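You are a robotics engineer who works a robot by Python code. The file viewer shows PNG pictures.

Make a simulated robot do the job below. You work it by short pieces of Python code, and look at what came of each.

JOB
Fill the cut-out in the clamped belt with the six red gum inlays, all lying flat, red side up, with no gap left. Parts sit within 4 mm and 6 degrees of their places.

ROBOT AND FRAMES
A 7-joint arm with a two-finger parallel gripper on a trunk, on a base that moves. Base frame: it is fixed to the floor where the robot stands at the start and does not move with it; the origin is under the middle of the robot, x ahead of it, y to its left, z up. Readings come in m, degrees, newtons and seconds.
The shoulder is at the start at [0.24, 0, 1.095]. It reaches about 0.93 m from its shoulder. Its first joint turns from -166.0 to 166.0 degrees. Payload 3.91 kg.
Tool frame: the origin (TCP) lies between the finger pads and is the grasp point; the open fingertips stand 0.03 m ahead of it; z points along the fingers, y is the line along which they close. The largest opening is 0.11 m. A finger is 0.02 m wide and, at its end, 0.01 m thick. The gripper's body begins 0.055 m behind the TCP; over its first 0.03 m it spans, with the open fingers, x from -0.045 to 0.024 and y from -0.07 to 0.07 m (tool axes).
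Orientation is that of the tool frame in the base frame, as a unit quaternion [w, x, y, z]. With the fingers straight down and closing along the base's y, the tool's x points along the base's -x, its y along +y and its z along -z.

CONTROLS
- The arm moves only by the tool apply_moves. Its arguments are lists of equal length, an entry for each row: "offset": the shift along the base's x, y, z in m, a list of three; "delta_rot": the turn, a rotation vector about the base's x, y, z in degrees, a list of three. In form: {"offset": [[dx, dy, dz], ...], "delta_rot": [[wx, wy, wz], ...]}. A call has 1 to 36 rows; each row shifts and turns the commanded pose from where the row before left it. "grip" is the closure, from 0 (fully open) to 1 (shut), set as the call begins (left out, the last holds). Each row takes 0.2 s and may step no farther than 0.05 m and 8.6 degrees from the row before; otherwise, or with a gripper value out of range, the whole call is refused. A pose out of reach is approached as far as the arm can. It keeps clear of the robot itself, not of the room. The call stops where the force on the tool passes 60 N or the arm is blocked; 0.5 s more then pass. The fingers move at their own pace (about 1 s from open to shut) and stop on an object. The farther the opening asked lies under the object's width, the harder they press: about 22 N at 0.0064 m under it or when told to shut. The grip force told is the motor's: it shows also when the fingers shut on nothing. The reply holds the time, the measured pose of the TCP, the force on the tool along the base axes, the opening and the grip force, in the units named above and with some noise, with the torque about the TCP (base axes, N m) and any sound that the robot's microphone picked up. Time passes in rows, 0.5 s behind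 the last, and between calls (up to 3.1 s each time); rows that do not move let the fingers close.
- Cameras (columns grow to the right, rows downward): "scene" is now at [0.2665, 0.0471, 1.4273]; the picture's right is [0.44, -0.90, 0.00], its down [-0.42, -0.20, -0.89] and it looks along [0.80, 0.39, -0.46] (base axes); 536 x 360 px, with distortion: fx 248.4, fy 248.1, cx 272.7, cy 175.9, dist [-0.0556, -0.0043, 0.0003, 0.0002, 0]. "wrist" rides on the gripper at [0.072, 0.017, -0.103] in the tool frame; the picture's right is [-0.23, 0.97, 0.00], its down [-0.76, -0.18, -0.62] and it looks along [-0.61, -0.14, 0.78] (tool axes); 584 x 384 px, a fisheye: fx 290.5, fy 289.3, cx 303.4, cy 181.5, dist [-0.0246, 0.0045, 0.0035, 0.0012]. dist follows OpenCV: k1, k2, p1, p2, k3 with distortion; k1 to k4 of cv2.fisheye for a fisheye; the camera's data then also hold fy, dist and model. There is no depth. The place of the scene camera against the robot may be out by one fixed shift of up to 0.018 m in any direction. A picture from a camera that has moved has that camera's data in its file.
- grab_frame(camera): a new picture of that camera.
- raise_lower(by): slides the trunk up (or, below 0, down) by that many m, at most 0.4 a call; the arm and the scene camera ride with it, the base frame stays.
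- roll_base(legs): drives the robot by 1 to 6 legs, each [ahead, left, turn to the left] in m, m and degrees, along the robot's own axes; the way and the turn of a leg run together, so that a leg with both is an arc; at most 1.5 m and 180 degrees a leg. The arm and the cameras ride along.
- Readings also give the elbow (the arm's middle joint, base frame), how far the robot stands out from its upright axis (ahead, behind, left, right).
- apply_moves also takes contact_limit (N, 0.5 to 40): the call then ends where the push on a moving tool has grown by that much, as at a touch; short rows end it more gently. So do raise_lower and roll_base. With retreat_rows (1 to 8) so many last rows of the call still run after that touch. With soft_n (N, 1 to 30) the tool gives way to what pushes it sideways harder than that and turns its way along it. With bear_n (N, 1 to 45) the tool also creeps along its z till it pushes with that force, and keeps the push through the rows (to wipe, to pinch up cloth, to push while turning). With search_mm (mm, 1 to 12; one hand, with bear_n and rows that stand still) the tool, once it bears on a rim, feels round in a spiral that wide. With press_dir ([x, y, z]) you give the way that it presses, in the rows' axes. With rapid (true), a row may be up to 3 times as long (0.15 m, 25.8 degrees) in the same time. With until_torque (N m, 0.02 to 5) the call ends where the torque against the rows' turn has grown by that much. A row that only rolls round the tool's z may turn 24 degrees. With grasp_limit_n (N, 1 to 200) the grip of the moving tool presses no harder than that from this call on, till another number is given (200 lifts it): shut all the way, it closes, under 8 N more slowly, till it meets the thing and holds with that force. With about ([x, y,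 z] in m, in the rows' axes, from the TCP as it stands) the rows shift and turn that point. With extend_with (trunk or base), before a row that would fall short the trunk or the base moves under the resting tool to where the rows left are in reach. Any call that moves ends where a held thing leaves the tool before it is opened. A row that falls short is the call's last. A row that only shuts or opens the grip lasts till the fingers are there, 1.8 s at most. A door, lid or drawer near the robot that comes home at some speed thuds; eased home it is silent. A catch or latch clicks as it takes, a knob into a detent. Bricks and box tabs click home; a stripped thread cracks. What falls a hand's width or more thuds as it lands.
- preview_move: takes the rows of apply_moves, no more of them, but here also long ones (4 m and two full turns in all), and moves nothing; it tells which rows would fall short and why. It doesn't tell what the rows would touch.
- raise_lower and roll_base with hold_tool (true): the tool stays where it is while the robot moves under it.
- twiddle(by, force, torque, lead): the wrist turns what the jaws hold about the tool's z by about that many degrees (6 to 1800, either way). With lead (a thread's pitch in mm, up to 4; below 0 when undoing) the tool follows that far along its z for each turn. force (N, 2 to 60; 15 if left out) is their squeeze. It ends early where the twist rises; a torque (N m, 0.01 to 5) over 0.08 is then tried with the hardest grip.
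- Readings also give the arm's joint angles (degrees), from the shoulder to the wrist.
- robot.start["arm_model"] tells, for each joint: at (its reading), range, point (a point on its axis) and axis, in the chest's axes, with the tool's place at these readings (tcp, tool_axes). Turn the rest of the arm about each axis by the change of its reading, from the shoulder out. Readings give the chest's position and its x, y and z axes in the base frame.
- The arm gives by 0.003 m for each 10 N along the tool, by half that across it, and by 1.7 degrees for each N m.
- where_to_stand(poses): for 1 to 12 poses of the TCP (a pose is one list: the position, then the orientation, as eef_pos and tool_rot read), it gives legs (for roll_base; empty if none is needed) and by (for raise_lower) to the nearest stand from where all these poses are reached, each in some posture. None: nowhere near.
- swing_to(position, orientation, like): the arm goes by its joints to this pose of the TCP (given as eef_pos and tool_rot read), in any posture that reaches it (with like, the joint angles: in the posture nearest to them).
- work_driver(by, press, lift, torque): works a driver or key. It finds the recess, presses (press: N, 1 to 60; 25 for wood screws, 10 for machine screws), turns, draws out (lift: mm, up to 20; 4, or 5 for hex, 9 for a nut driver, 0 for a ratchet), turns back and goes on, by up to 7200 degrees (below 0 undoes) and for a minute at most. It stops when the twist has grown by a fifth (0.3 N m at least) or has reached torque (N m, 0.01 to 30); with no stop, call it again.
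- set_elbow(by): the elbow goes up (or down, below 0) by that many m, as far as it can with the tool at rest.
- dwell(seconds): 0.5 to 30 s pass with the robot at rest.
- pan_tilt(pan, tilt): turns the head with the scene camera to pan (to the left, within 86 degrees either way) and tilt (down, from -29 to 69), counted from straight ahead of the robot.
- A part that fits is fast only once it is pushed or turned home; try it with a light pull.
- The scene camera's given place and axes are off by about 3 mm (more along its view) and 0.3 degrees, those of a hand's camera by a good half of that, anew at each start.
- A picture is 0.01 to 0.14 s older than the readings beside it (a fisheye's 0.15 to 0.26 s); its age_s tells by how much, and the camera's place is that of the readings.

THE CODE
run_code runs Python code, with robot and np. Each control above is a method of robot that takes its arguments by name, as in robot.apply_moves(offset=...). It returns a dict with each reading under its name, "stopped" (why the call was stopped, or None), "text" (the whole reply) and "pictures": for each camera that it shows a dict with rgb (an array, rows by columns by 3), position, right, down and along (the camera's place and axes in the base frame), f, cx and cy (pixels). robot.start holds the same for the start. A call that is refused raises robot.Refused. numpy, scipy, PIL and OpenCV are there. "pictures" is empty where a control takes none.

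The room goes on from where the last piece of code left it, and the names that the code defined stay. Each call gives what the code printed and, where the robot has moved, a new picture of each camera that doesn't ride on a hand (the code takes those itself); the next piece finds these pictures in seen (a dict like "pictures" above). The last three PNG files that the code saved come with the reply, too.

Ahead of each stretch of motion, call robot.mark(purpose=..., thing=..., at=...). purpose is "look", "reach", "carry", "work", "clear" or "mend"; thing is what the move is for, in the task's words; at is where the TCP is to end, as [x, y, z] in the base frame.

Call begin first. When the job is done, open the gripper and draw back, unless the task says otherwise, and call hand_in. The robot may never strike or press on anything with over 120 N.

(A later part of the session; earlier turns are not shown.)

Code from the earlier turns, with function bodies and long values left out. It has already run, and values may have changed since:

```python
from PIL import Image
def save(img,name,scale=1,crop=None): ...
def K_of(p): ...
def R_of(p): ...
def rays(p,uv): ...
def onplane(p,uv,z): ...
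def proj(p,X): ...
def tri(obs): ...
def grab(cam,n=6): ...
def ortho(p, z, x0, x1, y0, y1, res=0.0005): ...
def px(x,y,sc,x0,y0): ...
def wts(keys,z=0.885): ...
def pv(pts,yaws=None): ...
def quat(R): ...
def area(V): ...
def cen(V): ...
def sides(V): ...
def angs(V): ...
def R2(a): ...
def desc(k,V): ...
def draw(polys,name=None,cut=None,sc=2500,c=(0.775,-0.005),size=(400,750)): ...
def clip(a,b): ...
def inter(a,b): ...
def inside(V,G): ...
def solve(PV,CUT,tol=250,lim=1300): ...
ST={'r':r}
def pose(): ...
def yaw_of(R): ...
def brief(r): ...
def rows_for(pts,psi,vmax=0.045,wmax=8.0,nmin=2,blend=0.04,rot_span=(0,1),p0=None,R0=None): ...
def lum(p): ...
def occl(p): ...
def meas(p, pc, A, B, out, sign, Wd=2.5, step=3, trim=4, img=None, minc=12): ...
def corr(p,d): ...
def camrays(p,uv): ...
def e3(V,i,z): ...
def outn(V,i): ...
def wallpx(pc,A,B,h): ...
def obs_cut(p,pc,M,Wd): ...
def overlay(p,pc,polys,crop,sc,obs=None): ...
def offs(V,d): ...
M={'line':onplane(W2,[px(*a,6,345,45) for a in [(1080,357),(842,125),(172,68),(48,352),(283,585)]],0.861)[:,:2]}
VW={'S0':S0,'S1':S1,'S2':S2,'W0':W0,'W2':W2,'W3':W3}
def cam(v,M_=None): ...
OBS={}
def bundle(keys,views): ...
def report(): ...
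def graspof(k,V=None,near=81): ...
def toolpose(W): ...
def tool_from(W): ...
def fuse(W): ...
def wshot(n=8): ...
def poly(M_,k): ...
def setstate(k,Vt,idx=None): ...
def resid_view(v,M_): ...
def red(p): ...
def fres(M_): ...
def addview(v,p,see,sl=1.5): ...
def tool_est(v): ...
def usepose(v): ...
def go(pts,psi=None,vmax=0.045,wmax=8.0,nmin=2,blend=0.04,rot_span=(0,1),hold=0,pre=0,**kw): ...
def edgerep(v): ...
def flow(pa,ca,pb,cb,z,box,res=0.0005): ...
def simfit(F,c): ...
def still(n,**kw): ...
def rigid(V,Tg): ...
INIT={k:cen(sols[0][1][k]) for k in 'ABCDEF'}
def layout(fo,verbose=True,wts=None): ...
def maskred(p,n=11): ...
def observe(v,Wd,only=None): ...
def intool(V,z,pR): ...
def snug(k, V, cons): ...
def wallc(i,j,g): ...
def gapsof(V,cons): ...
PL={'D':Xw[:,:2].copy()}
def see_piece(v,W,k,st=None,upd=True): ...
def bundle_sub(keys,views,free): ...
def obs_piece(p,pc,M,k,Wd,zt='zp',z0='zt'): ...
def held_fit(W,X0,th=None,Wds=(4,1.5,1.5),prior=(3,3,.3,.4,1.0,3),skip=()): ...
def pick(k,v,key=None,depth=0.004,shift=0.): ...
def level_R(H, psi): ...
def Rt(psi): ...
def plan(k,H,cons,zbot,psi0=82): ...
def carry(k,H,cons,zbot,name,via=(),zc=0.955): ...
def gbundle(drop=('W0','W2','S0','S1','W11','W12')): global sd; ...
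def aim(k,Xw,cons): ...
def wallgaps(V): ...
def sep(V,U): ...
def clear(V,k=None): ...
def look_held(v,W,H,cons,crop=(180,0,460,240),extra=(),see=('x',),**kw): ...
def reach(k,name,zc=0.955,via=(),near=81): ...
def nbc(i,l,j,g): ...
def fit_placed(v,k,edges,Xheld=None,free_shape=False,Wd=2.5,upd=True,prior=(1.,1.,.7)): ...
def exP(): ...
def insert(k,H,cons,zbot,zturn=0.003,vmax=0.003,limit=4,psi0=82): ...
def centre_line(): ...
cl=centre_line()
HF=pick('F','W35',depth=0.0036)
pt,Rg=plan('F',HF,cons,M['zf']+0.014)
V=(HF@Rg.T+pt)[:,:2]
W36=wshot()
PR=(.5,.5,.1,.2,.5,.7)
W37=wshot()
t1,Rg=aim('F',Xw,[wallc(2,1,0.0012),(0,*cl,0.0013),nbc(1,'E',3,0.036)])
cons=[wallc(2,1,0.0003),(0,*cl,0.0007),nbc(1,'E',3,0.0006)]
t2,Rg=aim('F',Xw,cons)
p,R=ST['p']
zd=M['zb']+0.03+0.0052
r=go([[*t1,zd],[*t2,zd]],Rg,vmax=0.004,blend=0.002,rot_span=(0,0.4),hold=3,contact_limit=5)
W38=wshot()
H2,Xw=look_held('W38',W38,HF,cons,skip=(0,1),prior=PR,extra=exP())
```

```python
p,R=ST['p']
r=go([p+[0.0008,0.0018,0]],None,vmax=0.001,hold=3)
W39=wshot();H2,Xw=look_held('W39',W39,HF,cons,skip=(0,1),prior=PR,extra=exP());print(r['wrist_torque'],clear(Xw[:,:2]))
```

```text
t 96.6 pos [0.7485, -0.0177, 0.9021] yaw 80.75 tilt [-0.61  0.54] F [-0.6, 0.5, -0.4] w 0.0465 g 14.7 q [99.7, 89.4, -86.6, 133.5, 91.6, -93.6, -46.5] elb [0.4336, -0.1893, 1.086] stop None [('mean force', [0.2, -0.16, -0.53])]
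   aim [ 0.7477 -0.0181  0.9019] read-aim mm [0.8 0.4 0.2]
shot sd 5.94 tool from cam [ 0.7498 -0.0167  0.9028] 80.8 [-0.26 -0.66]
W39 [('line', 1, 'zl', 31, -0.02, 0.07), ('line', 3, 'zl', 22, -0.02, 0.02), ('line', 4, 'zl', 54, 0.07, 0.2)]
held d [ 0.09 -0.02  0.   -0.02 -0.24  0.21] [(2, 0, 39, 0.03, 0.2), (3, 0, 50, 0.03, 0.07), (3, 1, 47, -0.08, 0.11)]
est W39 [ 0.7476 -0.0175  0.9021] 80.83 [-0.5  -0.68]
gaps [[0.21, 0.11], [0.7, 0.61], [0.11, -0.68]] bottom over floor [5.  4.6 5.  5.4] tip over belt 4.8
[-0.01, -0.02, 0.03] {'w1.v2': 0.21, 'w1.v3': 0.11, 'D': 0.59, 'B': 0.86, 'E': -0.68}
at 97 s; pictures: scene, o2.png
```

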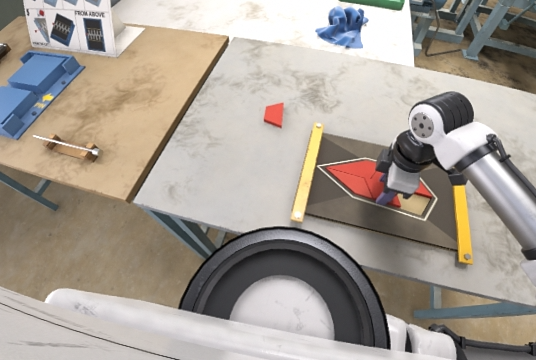

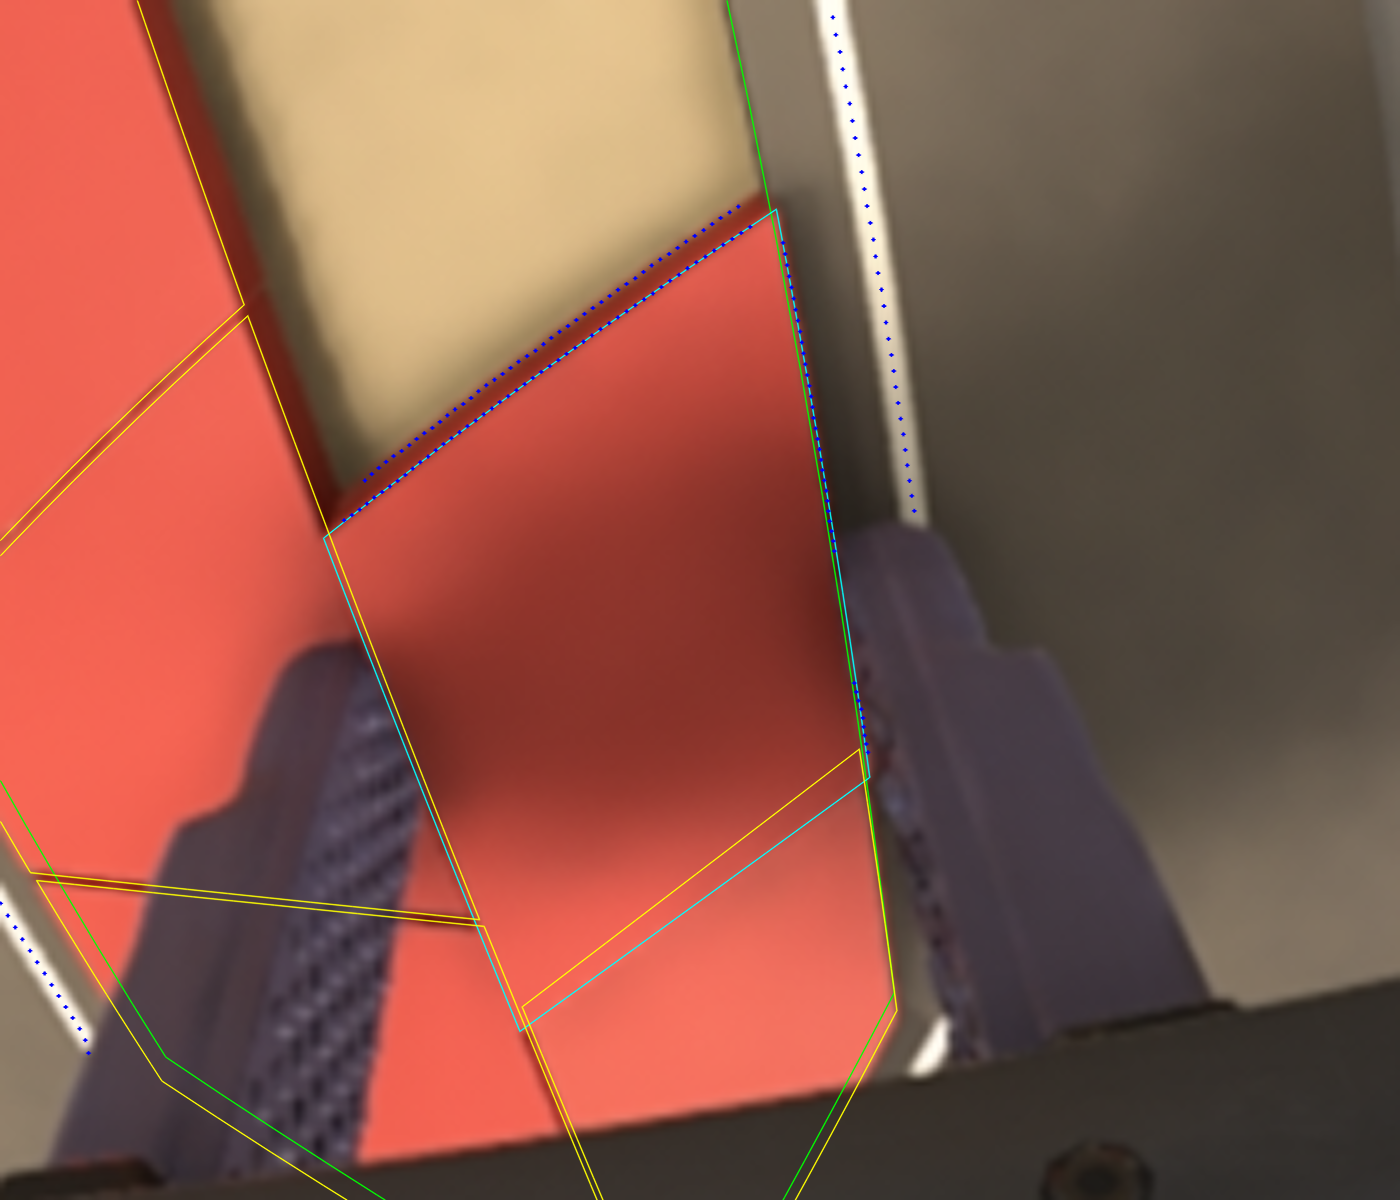

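```python
p,R=ST['p']
robot.mark(purpose='clear',thing='parallelogram gum inlay',at=[p[0],p[1],0.95])
r=still(1,grip=0.41)
r=robot.dwell(seconds=0.5);ST['r']=r
W40=wshot()
Hd=intool(Xw[:,:2],M['zf']+M['zp']-M['zt']+0.0003,ST['p'])
H2,Xw=look_held('W40',W40,Hd,cons,skip=(0,),prior=(1,1,1,.5,.5,1),extra=exP());print(clear(Xw[:,:2]))
save(W40['rgb'],'w.png',5,(180,0,460,240))
```

```text
t 97.4 pos [0.7485, -0.0177, 0.9021] yaw 80.75 tilt [-0.61  0.54] F [-0.3, -0.9, -0.3] w 0.0655 g 0.1 q [99.7, 89.4, -86.6, 133.5, 91.6, -93.6, -46.5] elb [0.4336, -0.1893, 1.086] stop None [('mean force', [-0.16, -0.21, -0.04])]
shot sd 7.87 tool from cam [ 0.7498 -0.0167  0.9028] 80.8 [-0.26 -0.66]
W40 [('line', 1, 'zl', 69, -0.03, 0.1), ('line', 3, 'zl', 22, -0.02, 0.02), ('line', 4, 'zl', 46, 0.05, 0.14)]
held d [ 0.09  0.12  0.25 -0.35 -0.77 -0.03] [(2, 0, 51, -0.01, 0.18), (3, 0, 49, 0.1, 0.06), (3, 1, 45, -0.63, 0.15)]
est W40 [ 0.7477 -0.0175  0.9021] 80.85 [-0.49 -0.67]
gaps [[0.13, 0.07], [0.75, 0.71], [0.1, -0.64]] bottom over floor [-0.4  0.6  0.5 -0.4] tip over belt 4.8
{'w1.v2': 0.13, 'w1.v3': 0.07, 'D': 0.69, 'B': 0.91, 'E': -0.64}
at 98 s; pictures: scene, o2.png, w.png
```

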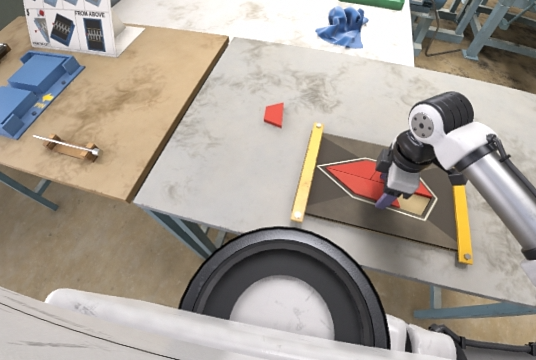

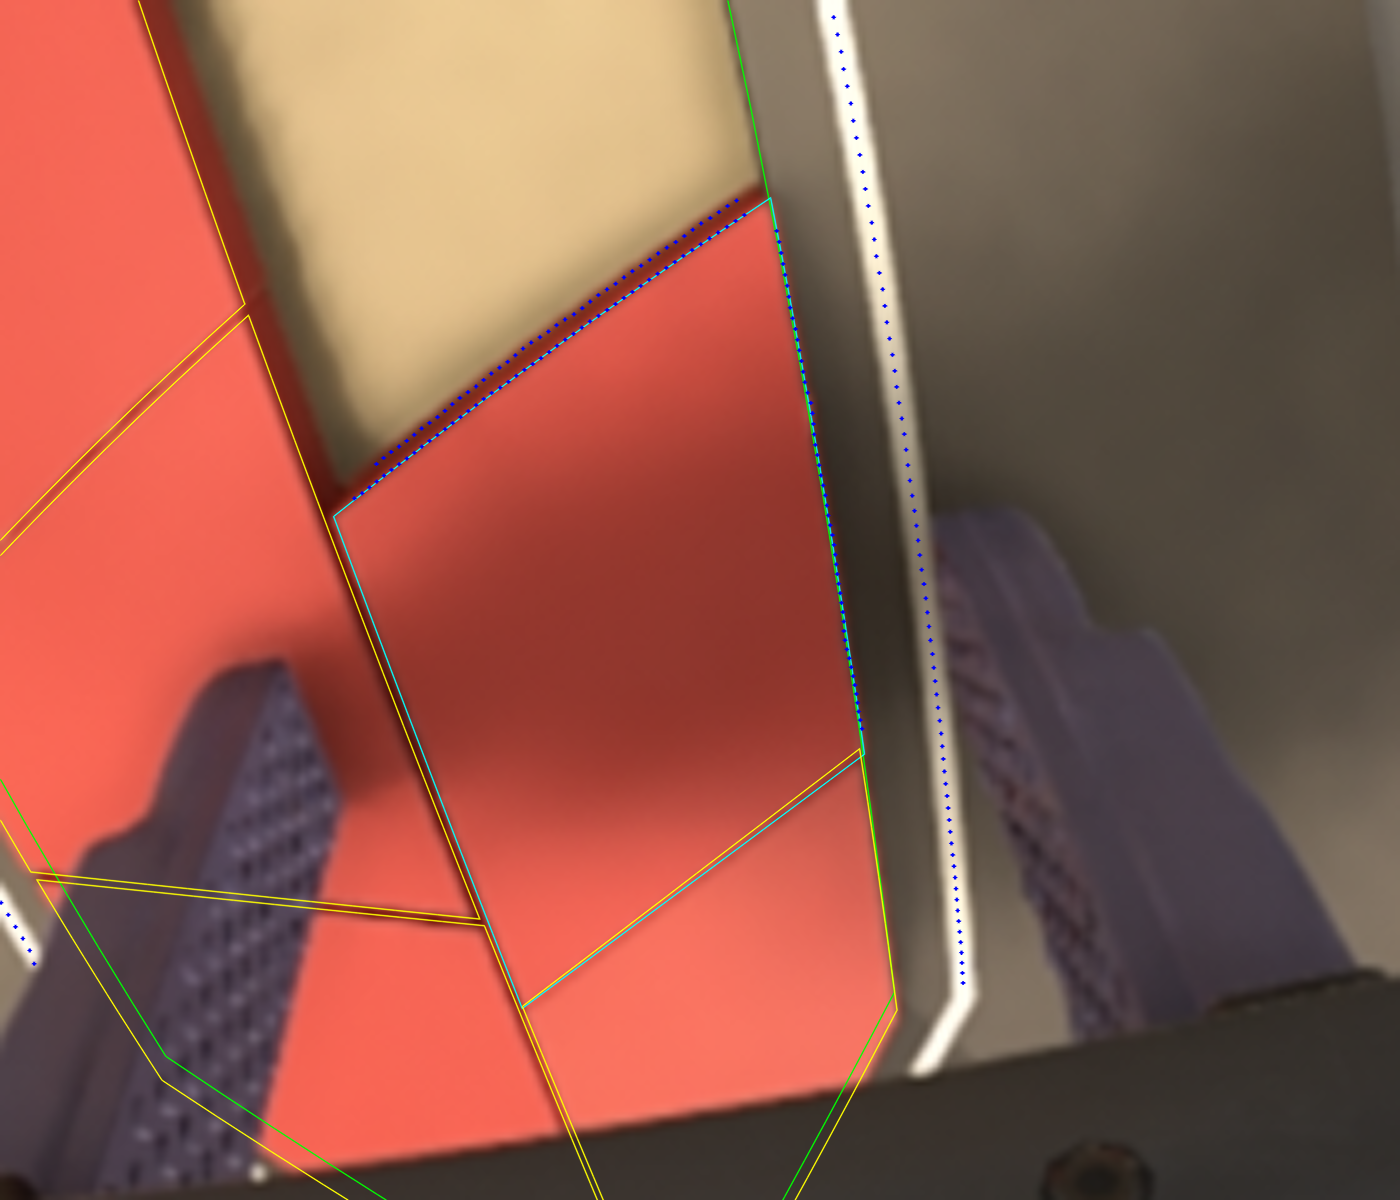

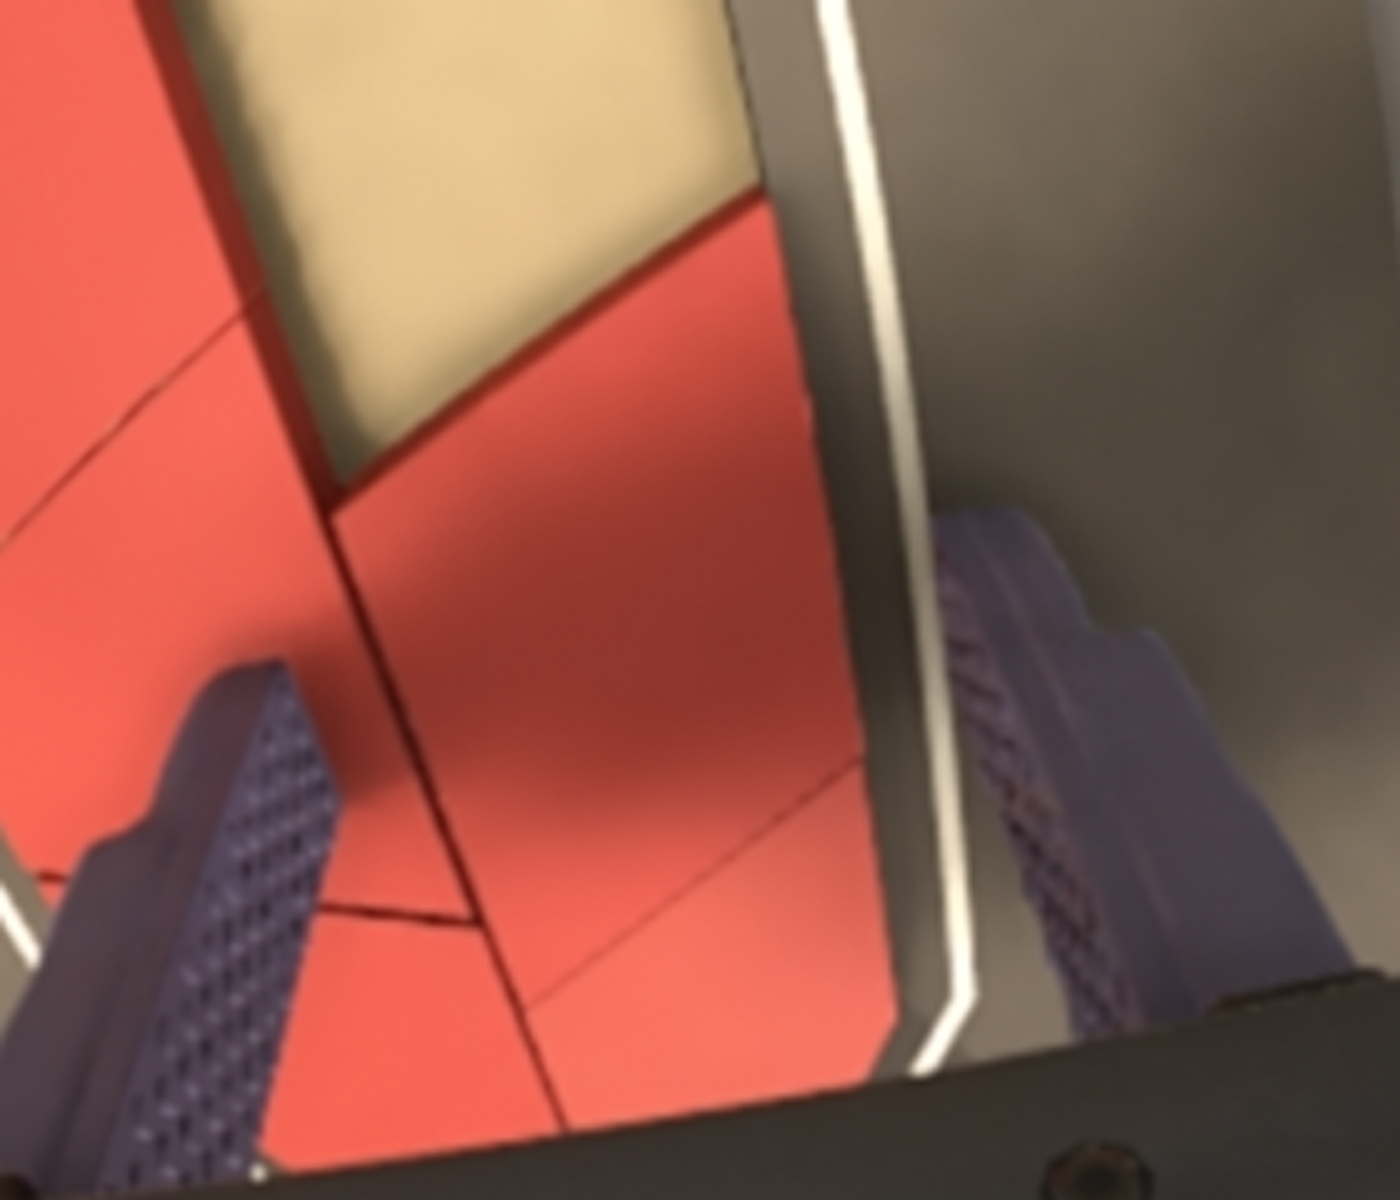

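```python
PL['F']=Xw[:,:2].copy()
r=reach('C','large trapezoid gum inlay',zc=0.95)
W41=wshot()
for v in VW: OBS[v]=[o for o in OBS[v] if o[0]!='C']
see_piece('W41',W41,'C')
VC=snug('C',(M['C']-cen(M['C']))@R2(76).T+INIT['C'],[wallc(1,1,0),wallc(2,2,0)]);print(clear(VC))
```

```text
t 101.4 pos [0.9463, 0.2656, 0.909] yaw 4.70 tilt [-0.34 -0.13] F [0.4, 0.5, -1.1] w 0.0655 g 0.1 q [41.5, 97.6, -93.0, 103.7, 96.5, -85.5, 57.6] elb [0.746, -0.0341, 1.1398] stop None [('mean force', [-0.29, -0.02, 0.0])]
   aim [0.9467 0.265  0.9108] read-aim mm [-0.4  0.6 -1.8]
shot sd 9.48 tool from cam [0.9467 0.266  0.9108] 4.7 [ 0.16 -0.3 ]
W41 [('C', 0, 'zp', 34, 0.0, 0.03), ('C', 1, 'zp', 32, -0.0, 0.1), ('C', 2, 'zt', 43, 0.0, 0.09), ('C', 3, 'zp', 62, -0.0, 0.08)]
C 3429 [53.1 48.  55.  89.5] [ 67.2 115.1 110.2  67.6]
est W41 [0.9465 0.2658 0.9099] 4.7 [ 0.15 -0.32]
[ 7.20502252e-07 -6.54220898e-07  9.02771067e-09] (array([0.94690939, 0.26577209]), np.float64(4.703831483118321), np.float64(0.049890949092765646), (np.float64(0.04797412461472017), np.float64(0.0)))
snug resid [ 0.03 -0.03 -0.03  0.03]
{'w1.v1': 0.03, 'w1.v2': -0.03, 'w2.v2': -0.03, 'w2.v3': 0.03, 'w3.v3': 0.6, 'A': 0.98, 'B': 1.33, 'F': 1.72}
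at 101 s; pictures: scene, o2.png
```

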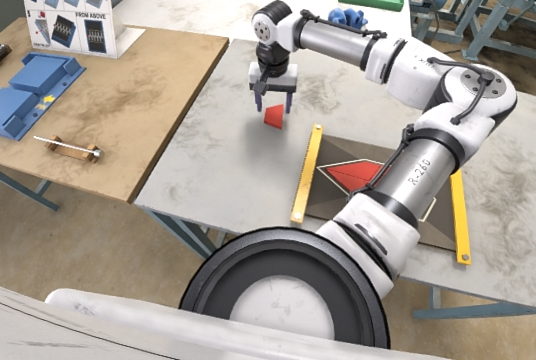

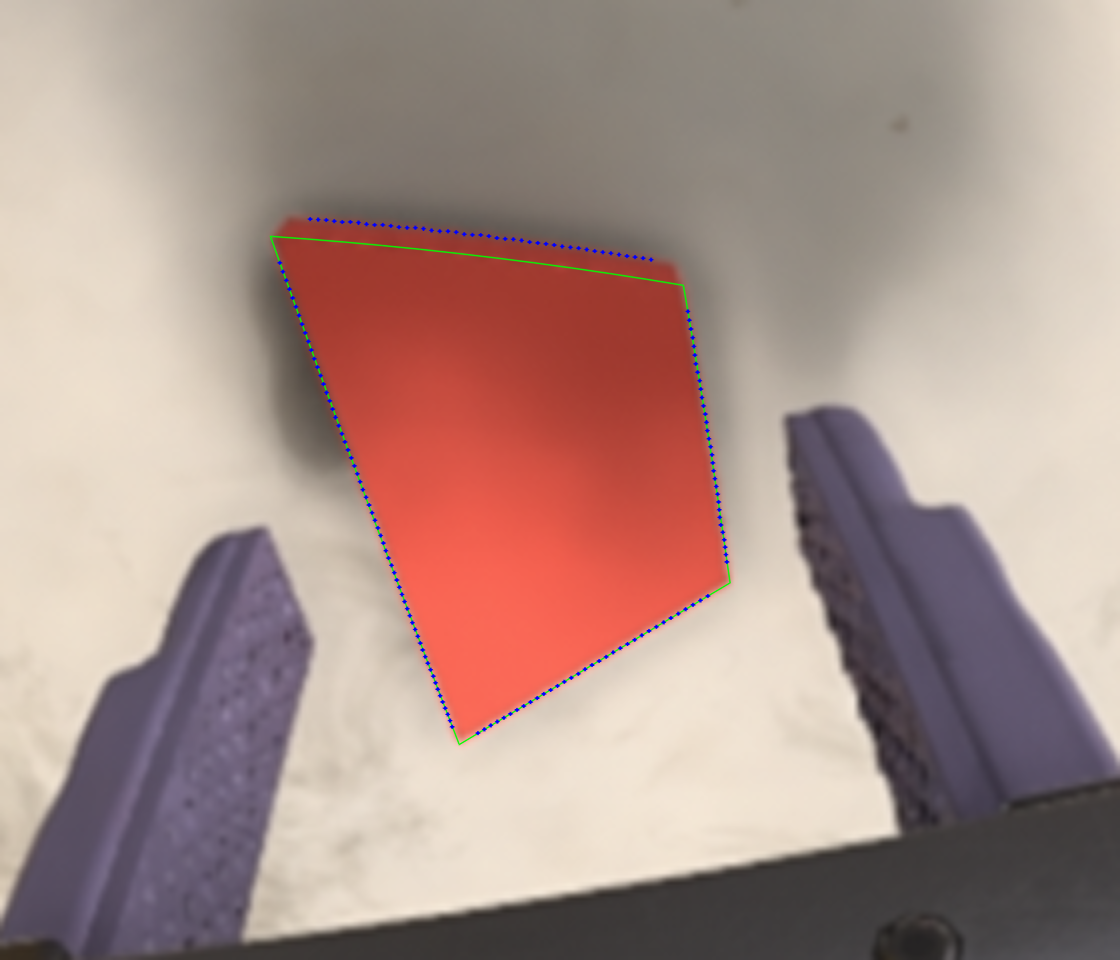

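```python
HC=pick('C','W42',depth=0.0033)
assert ST['r']['gripper_width']>0.04
ca=(PL['A'][1],outn(PL['A'],1)[:2])
cons=[(3,*ca,0.0015),wallc(1,1,-0.0005),nbc(0,'F',3,0.002)]
r=carry('C',HC,cons,M['zf']+0.011+0.003,'large trapezoid gum inlay',zc=0.95)
W43=wshot();H2,Xw=look_held('W43',W43,HC,cons,skip=(0,3),prior=PR,extra=exP());print(clear(Xw[:,:2]))
```

```text
t 102.2 pos [0.947, 0.2655, 0.8897] yaw 4.93 tilt [0.23 0.01] F [-0.7, -0.1, 0.4] w 0.0655 g 0.1 q [41.5, 95.6, -94.5, 103.6, 94.6, -84.1, 57.4] elb [0.7496, -0.0375, 1.1269] stop None []
   aim [0.9469 0.2658 0.8895] read-aim mm [ 0.1 -0.3  0.2]
t 103.2 pos [0.9469, 0.2656, 0.8898] yaw 4.93 tilt [0.23 0.01] F [0.3, 0.4, -0.9] w 0.0487 g 15.0 q [41.4, 95.6, -94.5, 103.6, 94.5, -84.1, 57.5] elb [0.7496, -0.0375, 1.1269] stop None [('mean force', [0.29, 0.16, 0.06])]
shot sd 6.13 tool from cam [0.9473 0.2665 0.8902] 4.75 [0.01 0.17]
W42 [('C@g', 0, 'zp', 38, 0.0, 0.06), ('C@g', 1, 'zp', 21, 0.04, 0.13), ('C@g', 2, 'zt', 50, 0.0, 0.1), ('C@g', 3, 'zp', 47, 0.04, 0.04)]
C 3453 [53.3 48.1 55.2 89.8] [ 67.2 115.2 110.1  67.6]
est W42 [0.9471 0.2662 0.8895] 4.84 [-0.01  0.2 ]
[-0.00189215 -0.29608543  0.37228313] (array([0.94662732, 0.26617596]), np.float64(4.818155393562748), np.float64(0.05008312967957451), (np.float64(0.04809377757848421), np.float64(0.0)))
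depth [3.4 3.2 3.2 3.4] [[-0.0451, -0.0242], [-0.0235, 0.0245], [0.0246, 0.0255], [0.0447, -0.026]]
snug resid [-0.09  0.1   0.14 -0.13  0.04 -0.04]
plan [ 0.7357 -0.0876  0.9117] 80.77
t 106.9 pos [0.7367, -0.0892, 0.9119] yaw 80.51 tilt [-0.07  0.09] F [-0.1, -0.3, -0.1] w 0.0487 g 14.8 q [106.5, 89.8, -85.0, 126.9, 92.8, -94.3, -59.5] elb [0.388, -0.1847, 1.0875] stop None [('mean force', [0.22, 0.1, -0.64])]
   aim [ 0.7357 -0.0876  0.9117] read-aim mm [ 1.  -1.6  0.2]
shot sd 1.77 tool from cam [ 0.7361 -0.0879  0.9113] 80.49 [-0.1  -0.08]
W43 [('line', 1, 'zl', 10, -0.06, 0.06), ('line', 2, 'zl', 42, 0.05, 0.04), ('line', 3, 'zl', 39, -0.06, 0.09), ('line', 4, 'zl', 13, 0.02, 0.2)]
held d [ 0.01 -0.   -0.   -0.05  0.55 -0.1 ] [(1, 0, 22, 0.04, 0.27), (2, 0, 48, -0.08, 0.1), (2, 1, 50, 0.28, 0.11)]
est W43 [ 0.737  -0.0882  0.9125] 80.5 [-0.04 -0.05]
gaps [[0.03, -0.04], [1.23, 0.82], [3.23, 2.99]] bottom over floor [14.4 14.6 15.1 15.4] tip over belt 15.2
{'w1.v1': 1.23, 'w1.v2': 0.82, 'w2.v2': -0.58, 'w2.v3': -0.86, 'w3.v3': -1.01, 'A': -0.02, 'B': -0.1, 'F': 2.99}
at 107 s; pictures: scene, o2.png
```

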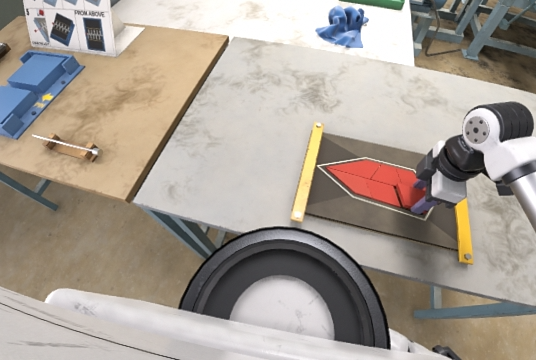

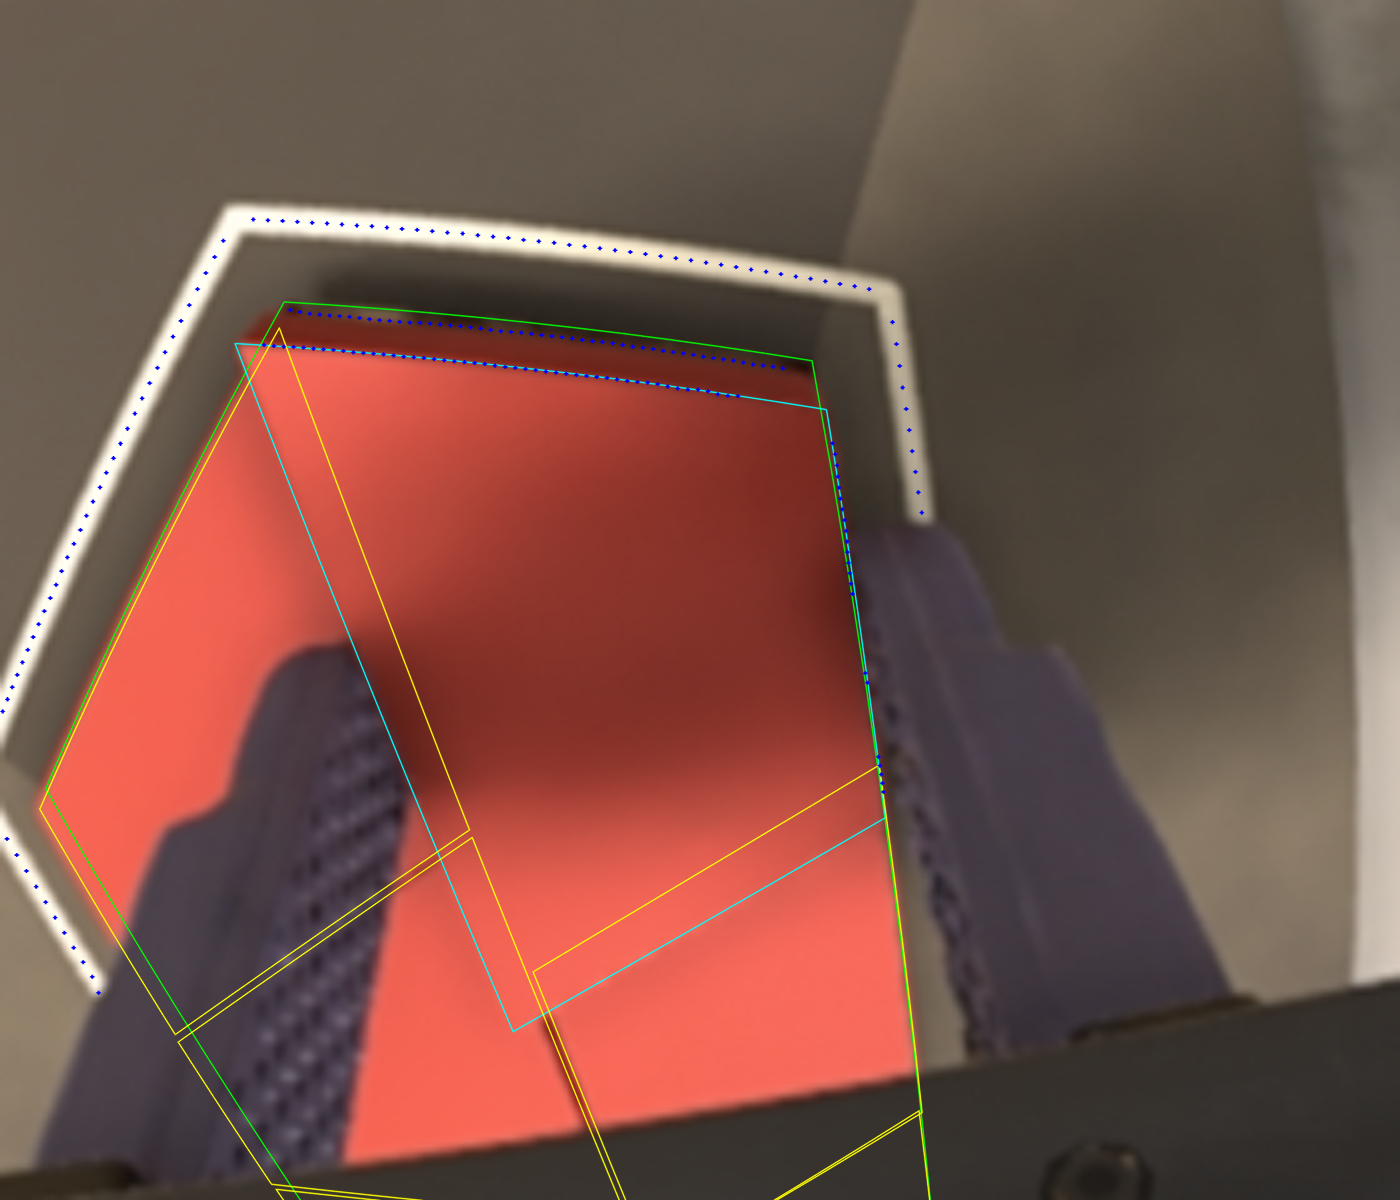

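```python
PT=(.3,.3,.05,.05,.1,.3)
p,R=ST['p'];t1=p[:2]+[-0.0013,0.0007]
Xw=HC@R.T+p;zb_=Xw[:,2].mean()-(M['zp']-M['zt'])
r=go([[*t1,p[2]-0.001],[*t1,p[2]-(zb_-M['zb']-0.0016)]],None,vmax=0.002,blend=0.001,hold=3,contact_limit=4)
W44=wshot();H2,Xw=look_held('W44',W44,HC,cons,skip=(0,3),prior=PT,extra=exP());print(r['wrist_torque'],clear(Xw[:,:2]))
```

```text
t 108.9 pos [0.7343, -0.0876, 0.9069] yaw 80.51 tilt [-0.07  0.09] F [-0.5, 0.2, -0.9] w 0.0487 g 14.6 q [106.8, 89.3, -85.7, 127.3, 92.0, -94.0, -59.4] elb [0.3867, -0.1846, 1.0873] stop None [('mean force', [-0.32, 0.21, -0.62])]
   aim [ 0.7357 -0.0875  0.9066] read-aim mm [-1.4 -0.1  0.3]
shot sd 1.40 tool from cam [ 0.7356 -0.0876  0.9068] 80.48 [-0.06 -0.12]
W44 [('line', 1, 'zl', 11, -0.23, 0.67), ('line', 2, 'zl', 43, 0.02, 0.04), ('line', 3, 'zl', 40, -0.02, 0.06), ('line', 4, 'zl', 11, 0.05, 0.05)]
held d [-0.07  0.01 -0.   -0.    0.03 -0.12] [(1, 0, 21, 0.07, 0.25), (2, 0, 49, -0.09, 0.08), (2, 1, 50, 0.34, 0.08)]
est W44 [ 0.7353 -0.0876  0.9064] 80.54 [-0.08 -0.12]
gaps [[1.77, 1.78], [-0.58, -0.95], [2.13, 1.94]] bottom over floor [8.7 8.6 8.7 8.9] tip over belt 9.1
[0.0, 0.04, -0.01] {'w1.v1': -0.58, 'w1.v2': -0.95, 'w2.v2': -0.9, 'w2.v3': -1.13, 'w3.v3': 0.47, 'A': 1.77, 'B': 1.72, 'F': 1.95}
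at 109 s; pictures: scene, o2.png
```

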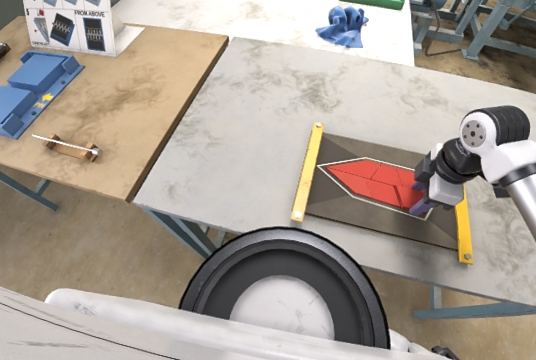

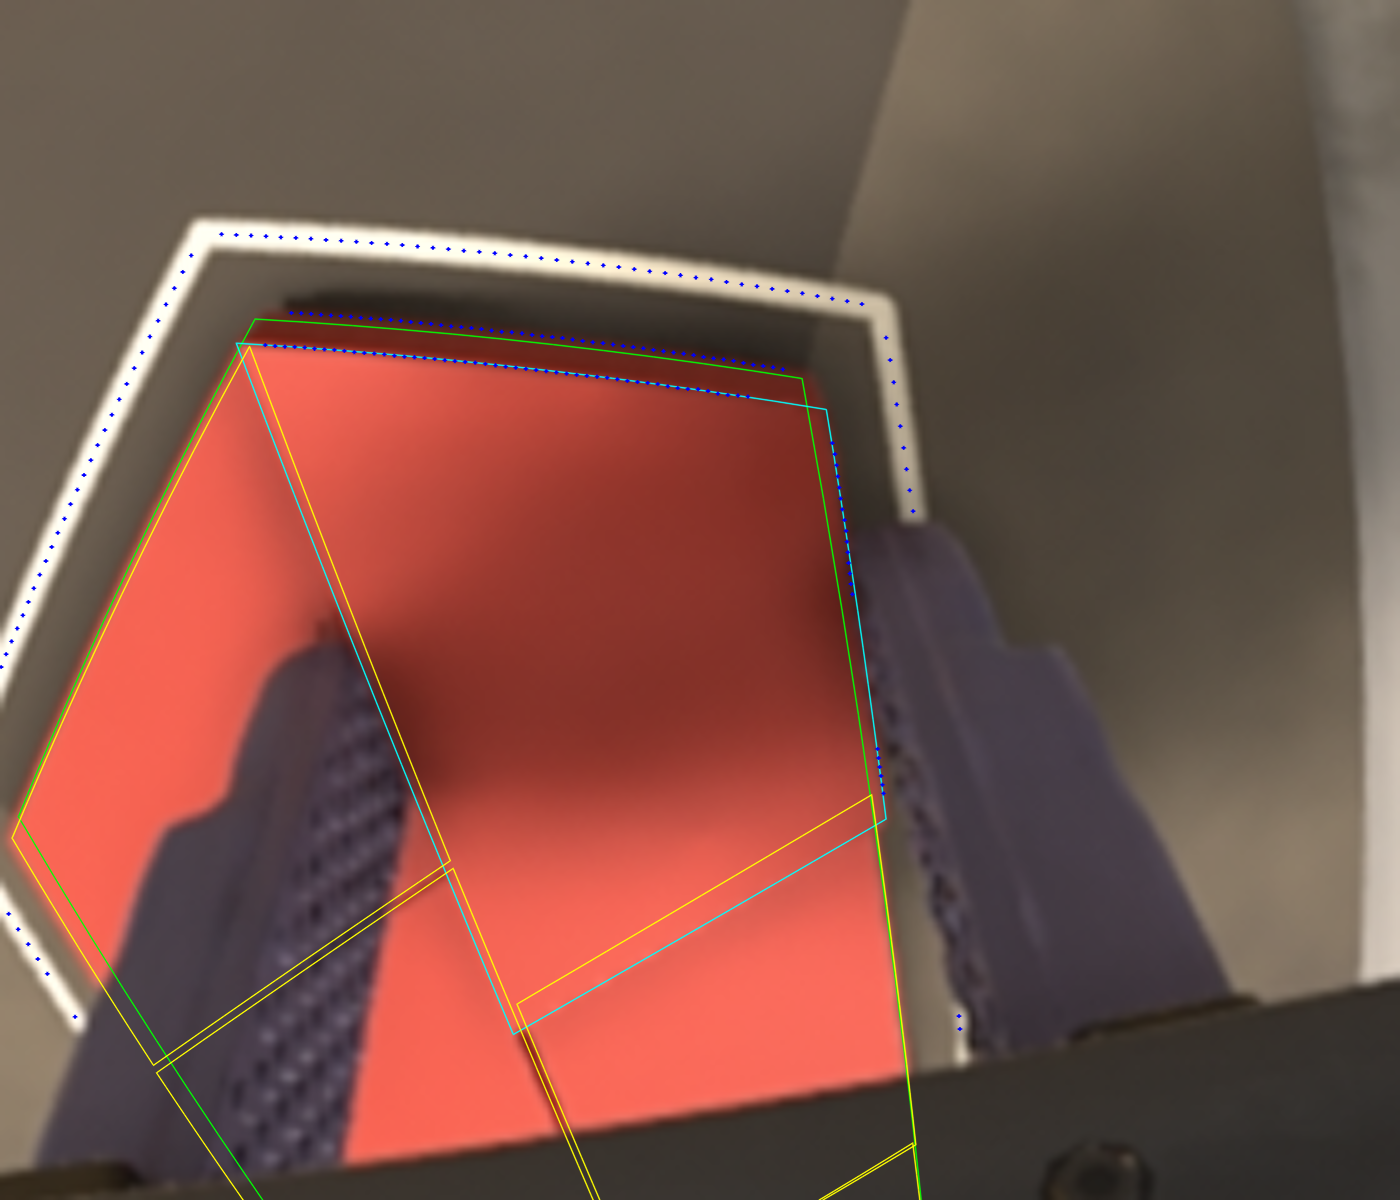

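```python
cons=[(3,*ca,-0.0002),nbc(0,'F',3,0.0005)]
t2,Rg=aim('C',Xw,cons);p,R=ST['p']
r=go([[*t2,p[2]]],None,vmax=0.001,hold=3)
W45=wshot();H2,Xw=look_held('W45',W45,HC,cons,skip=(0,3),prior=PT,extra=exP());print(r['wrist_torque'],clear(Xw[:,:2]))
```

```text
snug resid [-0.04  0.04  0.07 -0.07]
shift mm [2.31 2.19] turn 0.04
t 110.8 pos [0.7373, -0.0861, 0.9069] yaw 80.51 tilt [-0.07  0.09] F [-0.4, -0.2, -0.2] w 0.0487 g 14.5 q [106.3, 89.3, -85.7, 127.3, 92.0, -94.0, -59.0] elb [0.3883, -0.1833, 1.0866] stop None [('mean force', [0.05, 0.02, -0.47])]
   aim [ 0.7376 -0.0855  0.9064] read-aim mm [-0.3 -0.6  0.5]
shot sd 4.68 tool from cam [ 0.7385 -0.0843  0.9071] 80.39 [-0.03 -0.1 ]
W45 [('line', 1, 'zl', 10, 0.01, 0.04), ('line', 2, 'zl', 44, 0.01, 0.03), ('line', 3, 'zl', 41, -0.01, 0.07), ('line', 4, 'zl', 14, 0.07, 0.16)]
held d [-0.06  0.02 -0.   -0.    0.03 -0.15] [(1, 0, 25, 0.05, 0.25), (2, 0, 50, -0.11, 0.13), (2, 1, 50, 0.35, 0.08)]
est W45 [ 0.7375 -0.0852  0.9065] 80.49 [-0.1  -0.11]
gaps [[0.0, -0.01], [0.33, 0.12]] bottom over floor [8.7 8.7 8.8 9. ] tip over belt 9.2
[-0.01, 0.01, 0.01] {'w1.v1': 1.12, 'w1.v2': 0.73, 'w2.v2': 2.31, 'w2.v3': 2.06, 'w3.v3': 1.27, 'A': -0.01, 'B': -0.09, 'F': 0.12}
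at 111 s; pictures: scene, o2.png
```

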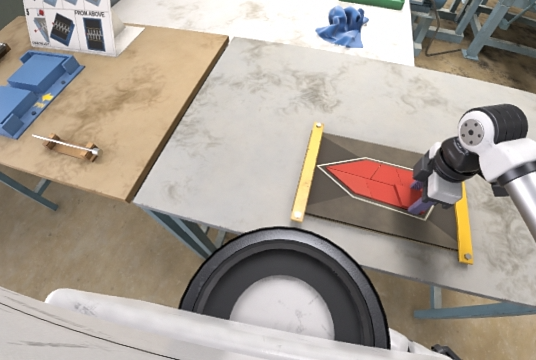

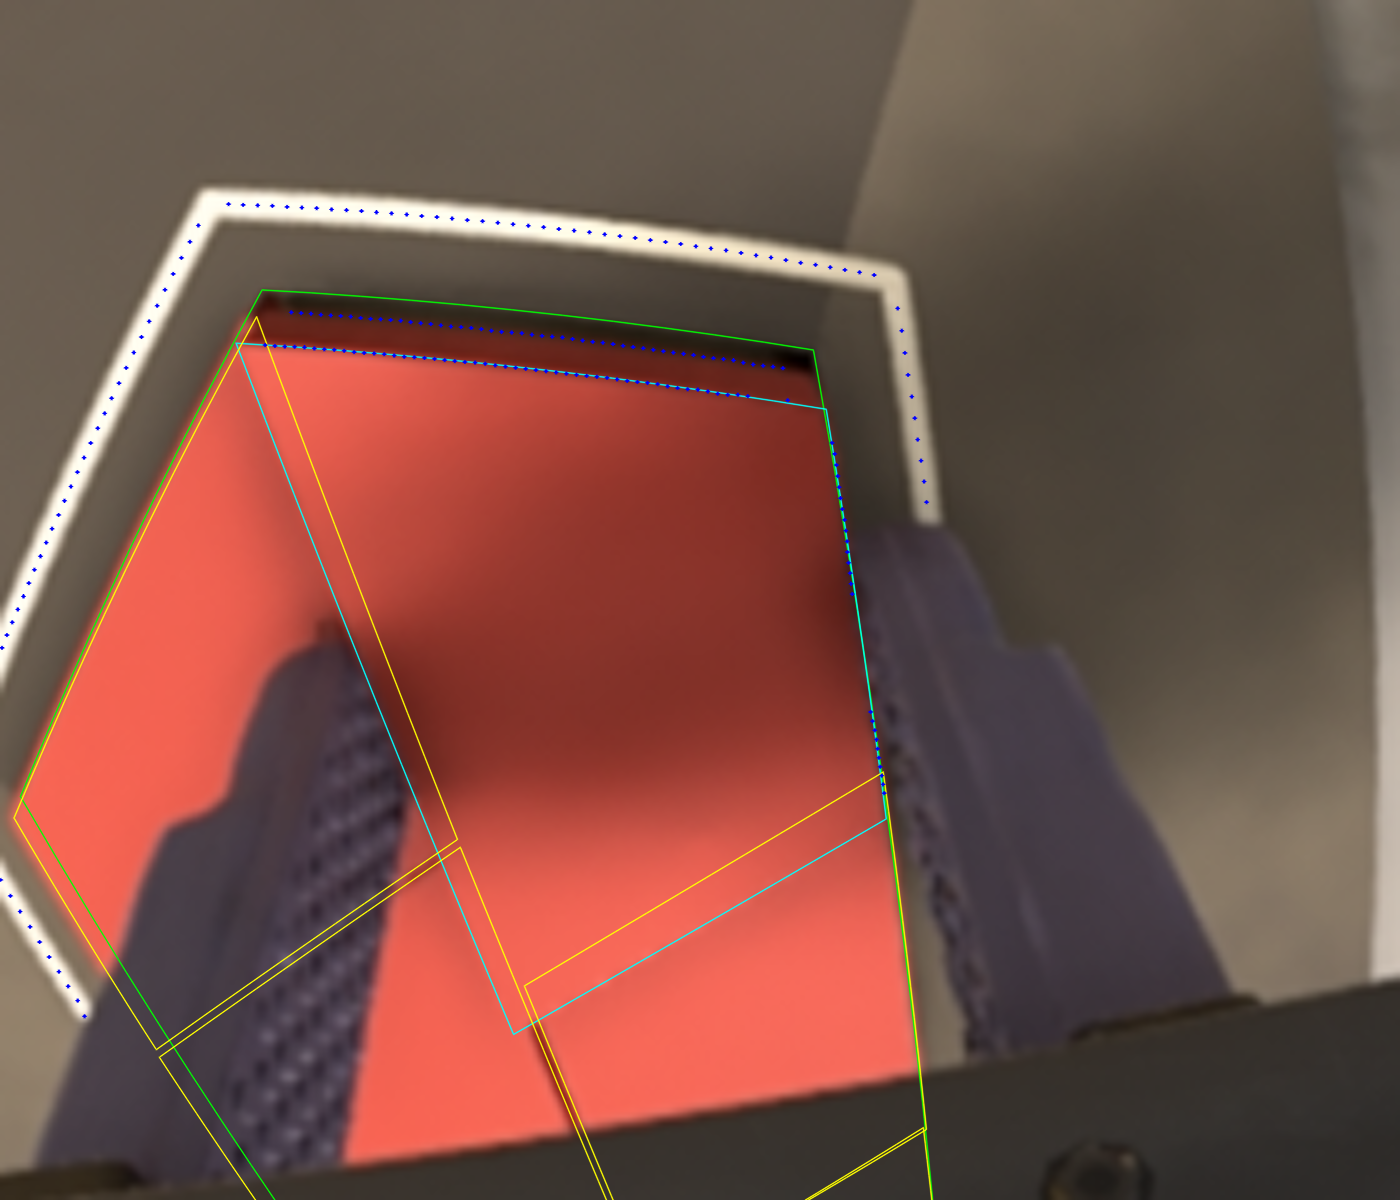

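```python
p,R=ST['p']
r=go([p+[0,0,-0.0024],p+[-0.0003,-0.0009,-0.0043]],None,vmax=0.0012,blend=0.001,hold=3,contact_limit=4)
W46=wshot();H2,Xw=look_held('W46',W46,HC,cons,skip=(0,3),prior=PT,extra=exP());print(r['wrist_torque'],clear(Xw[:,:2]))
```

```text
t 112.8 pos [0.7378, -0.0862, 0.9023] yaw 80.51 tilt [-0.07  0.09] F [-0.2, -0.6, -0.4] w 0.0487 g 14.7 q [106.4, 89.0, -86.2, 127.2, 91.5, -93.8, -59.2] elb [0.3909, -0.1836, 1.087] stop None [('mean force', [-0.53, 0.12, -0.59])]
   aim [ 0.7372 -0.0861  0.9022] read-aim mm [ 0.6 -0.1  0.1]
shot sd 4.83 tool from cam [ 0.7382 -0.0864  0.9028] 80.5 [-0.11 -0.1 ]
W46 [('line', 1, 'zl', 10, 0.04, 0.27), ('line', 2, 'zl', 45, 0.0, 0.04), ('line', 3, 'zl', 41, 0.0, 0.07), ('line', 4, 'zl', 10, -0.0, 0.07)]
held d [-0.05  0.02 -0.   -0.    0.02 -0.09] [(1, 0, 28, 0.09, 0.32), (2, 0, 53, -0.09, 0.11), (2, 1, 50, 0.22, 0.04)]
est W46 [ 0.7377 -0.0863  0.9027] 80.53 [-0.12 -0.09]
gaps [[-0.28, -0.32], [1.41, 1.19]] bottom over floor [4.9 4.9 5.  5.2] tip over belt 5.4
[0.01, 0.02, -0.01] {'w1.v1': 1.45, 'w1.v2': 1.06, 'w2.v2': 1.47, 'w2.v3': 1.2, 'w3.v3': 0.31, 'A': -0.31, 'B': -0.39, 'F': 1.19}
at 113 s; pictures: scene, o2.png
```

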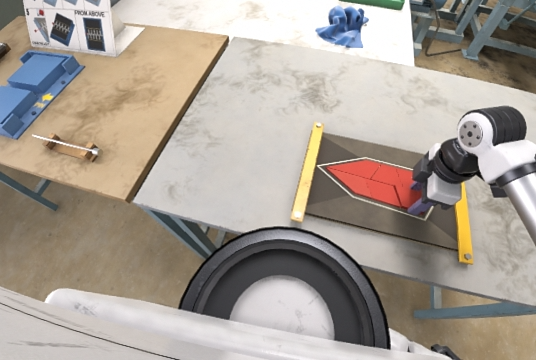

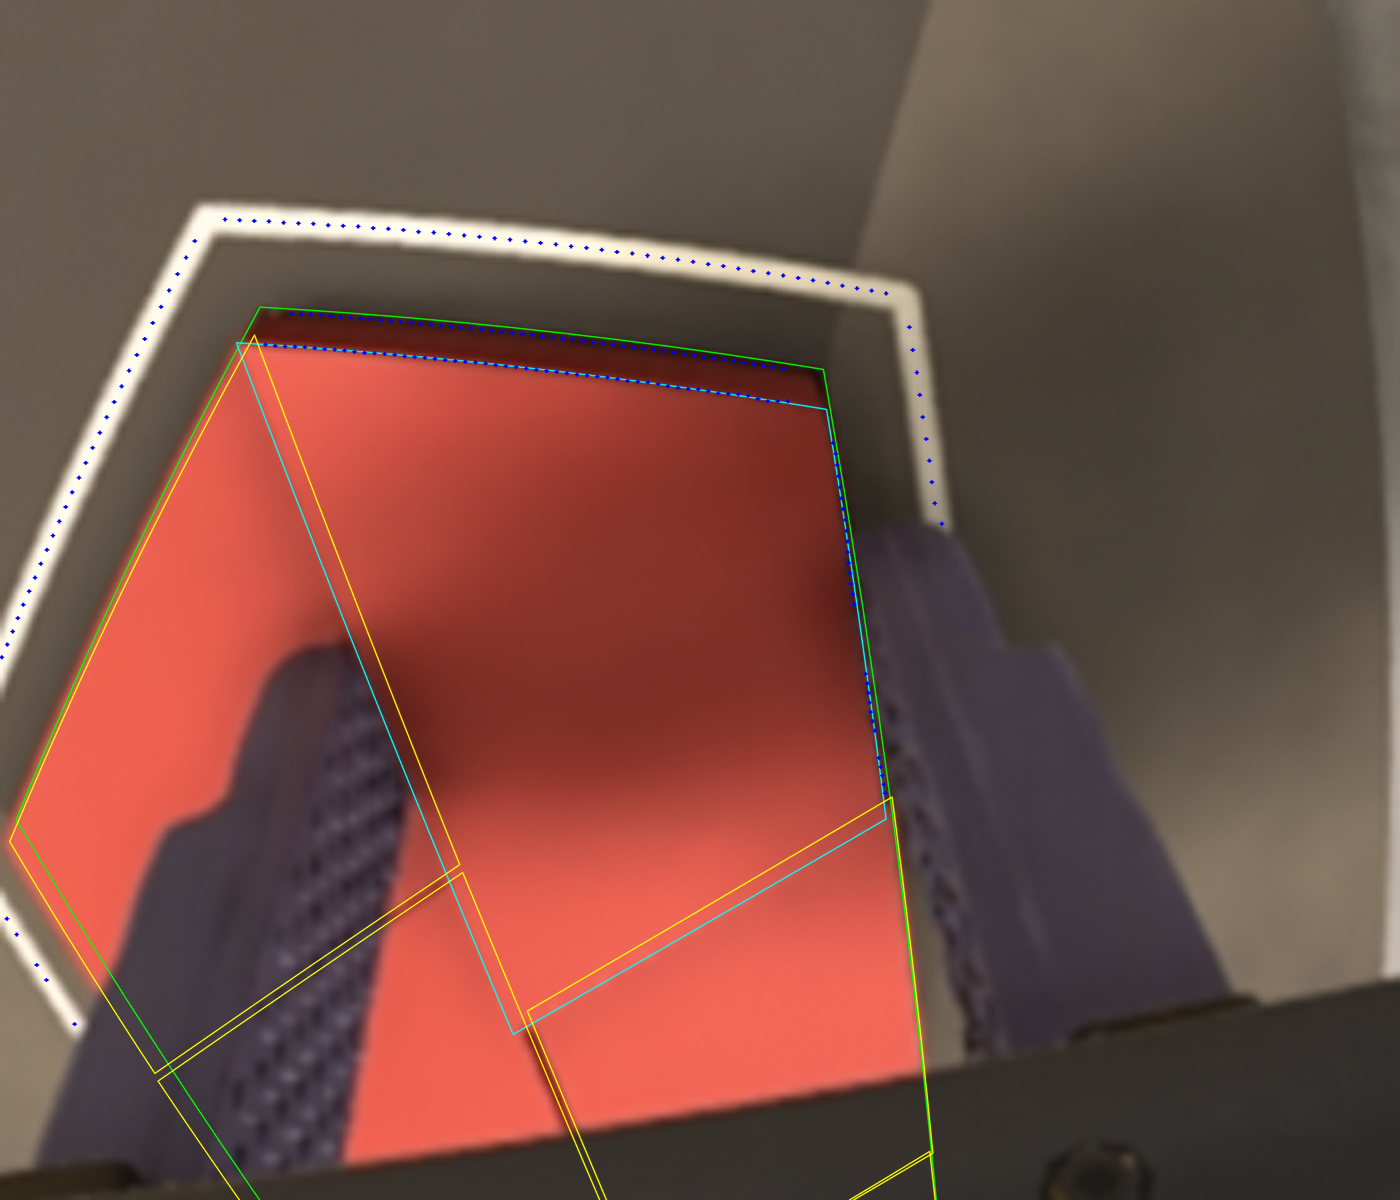

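```python
p,R=ST['p']
robot.mark(purpose='clear',thing='large trapezoid gum inlay',at=[0.76,-0.12,1.05])
r=go([p+[-0.0004,0,-0.0005]],None,nmin=1,hold=4,grip=0.3)
W47=wshot()
Hd=intool(Xw[:,:2],M['zf']+M['zp']-M['zt']+0.0003,ST['p'])
H2,Xw=look_held('W47',W47,Hd,cons,skip=(0,3),prior=(1,1,1,.3,.3,1),extra=exP());print(clear(Xw[:,:2]))
save(W47['rgb'],'w.png',5,(170,20,450,240))
```

```text
t 114.4 pos [0.738, -0.0873, 0.9019] yaw 80.51 tilt [-0.07  0.09] F [-0.3, -0.6, -0.1] w 0.0769 g 0.0 q [106.5, 88.9, -86.3, 127.3, 91.3, -93.8, -59.2] elb [0.3933, -0.1825, 1.0813] stop None [('mean force', [-0.05, -0.18, -0.08])]
   aim [ 0.7373 -0.0863  0.9022] read-aim mm [ 0.7 -1.  -0.3]
shot sd 1.18 tool from cam [ 0.7362 -0.0858  0.9028] 80.49 [-0.13 -0.06]
W47 [('line', 1, 'zl', 39, -0.0, 0.08), ('line', 2, 'zl', 45, 0.01, 0.04), ('line', 3, 'zl', 41, -0.01, 0.05), ('line', 4, 'zl', 6, 0.14, 0.33)]
held d [ 0.08  0.43 -0.   -0.02 -0.01 -0.02] [(1, 0, 35, -0.01, 0.1), (2, 0, 52, 0.0, 0.08)]
est W47 [ 0.7366 -0.0865  0.9019] 80.54 [-0.16 -0.08]
gaps [[0.73, 0.74], [1.31, 1.12]] bottom over floor [-0.   0.  -0.  -0.1] tip over belt 4.6
{'w1.v1': 0.42, 'w1.v2': 0.05, 'w2.v2': 0.73, 'w2.v3': 0.5, 'w3.v3': 0.74, 'A': 0.73, 'B': 0.67, 'F': 1.12}
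at 114 s; pictures: scene, o2.png, w.png
```

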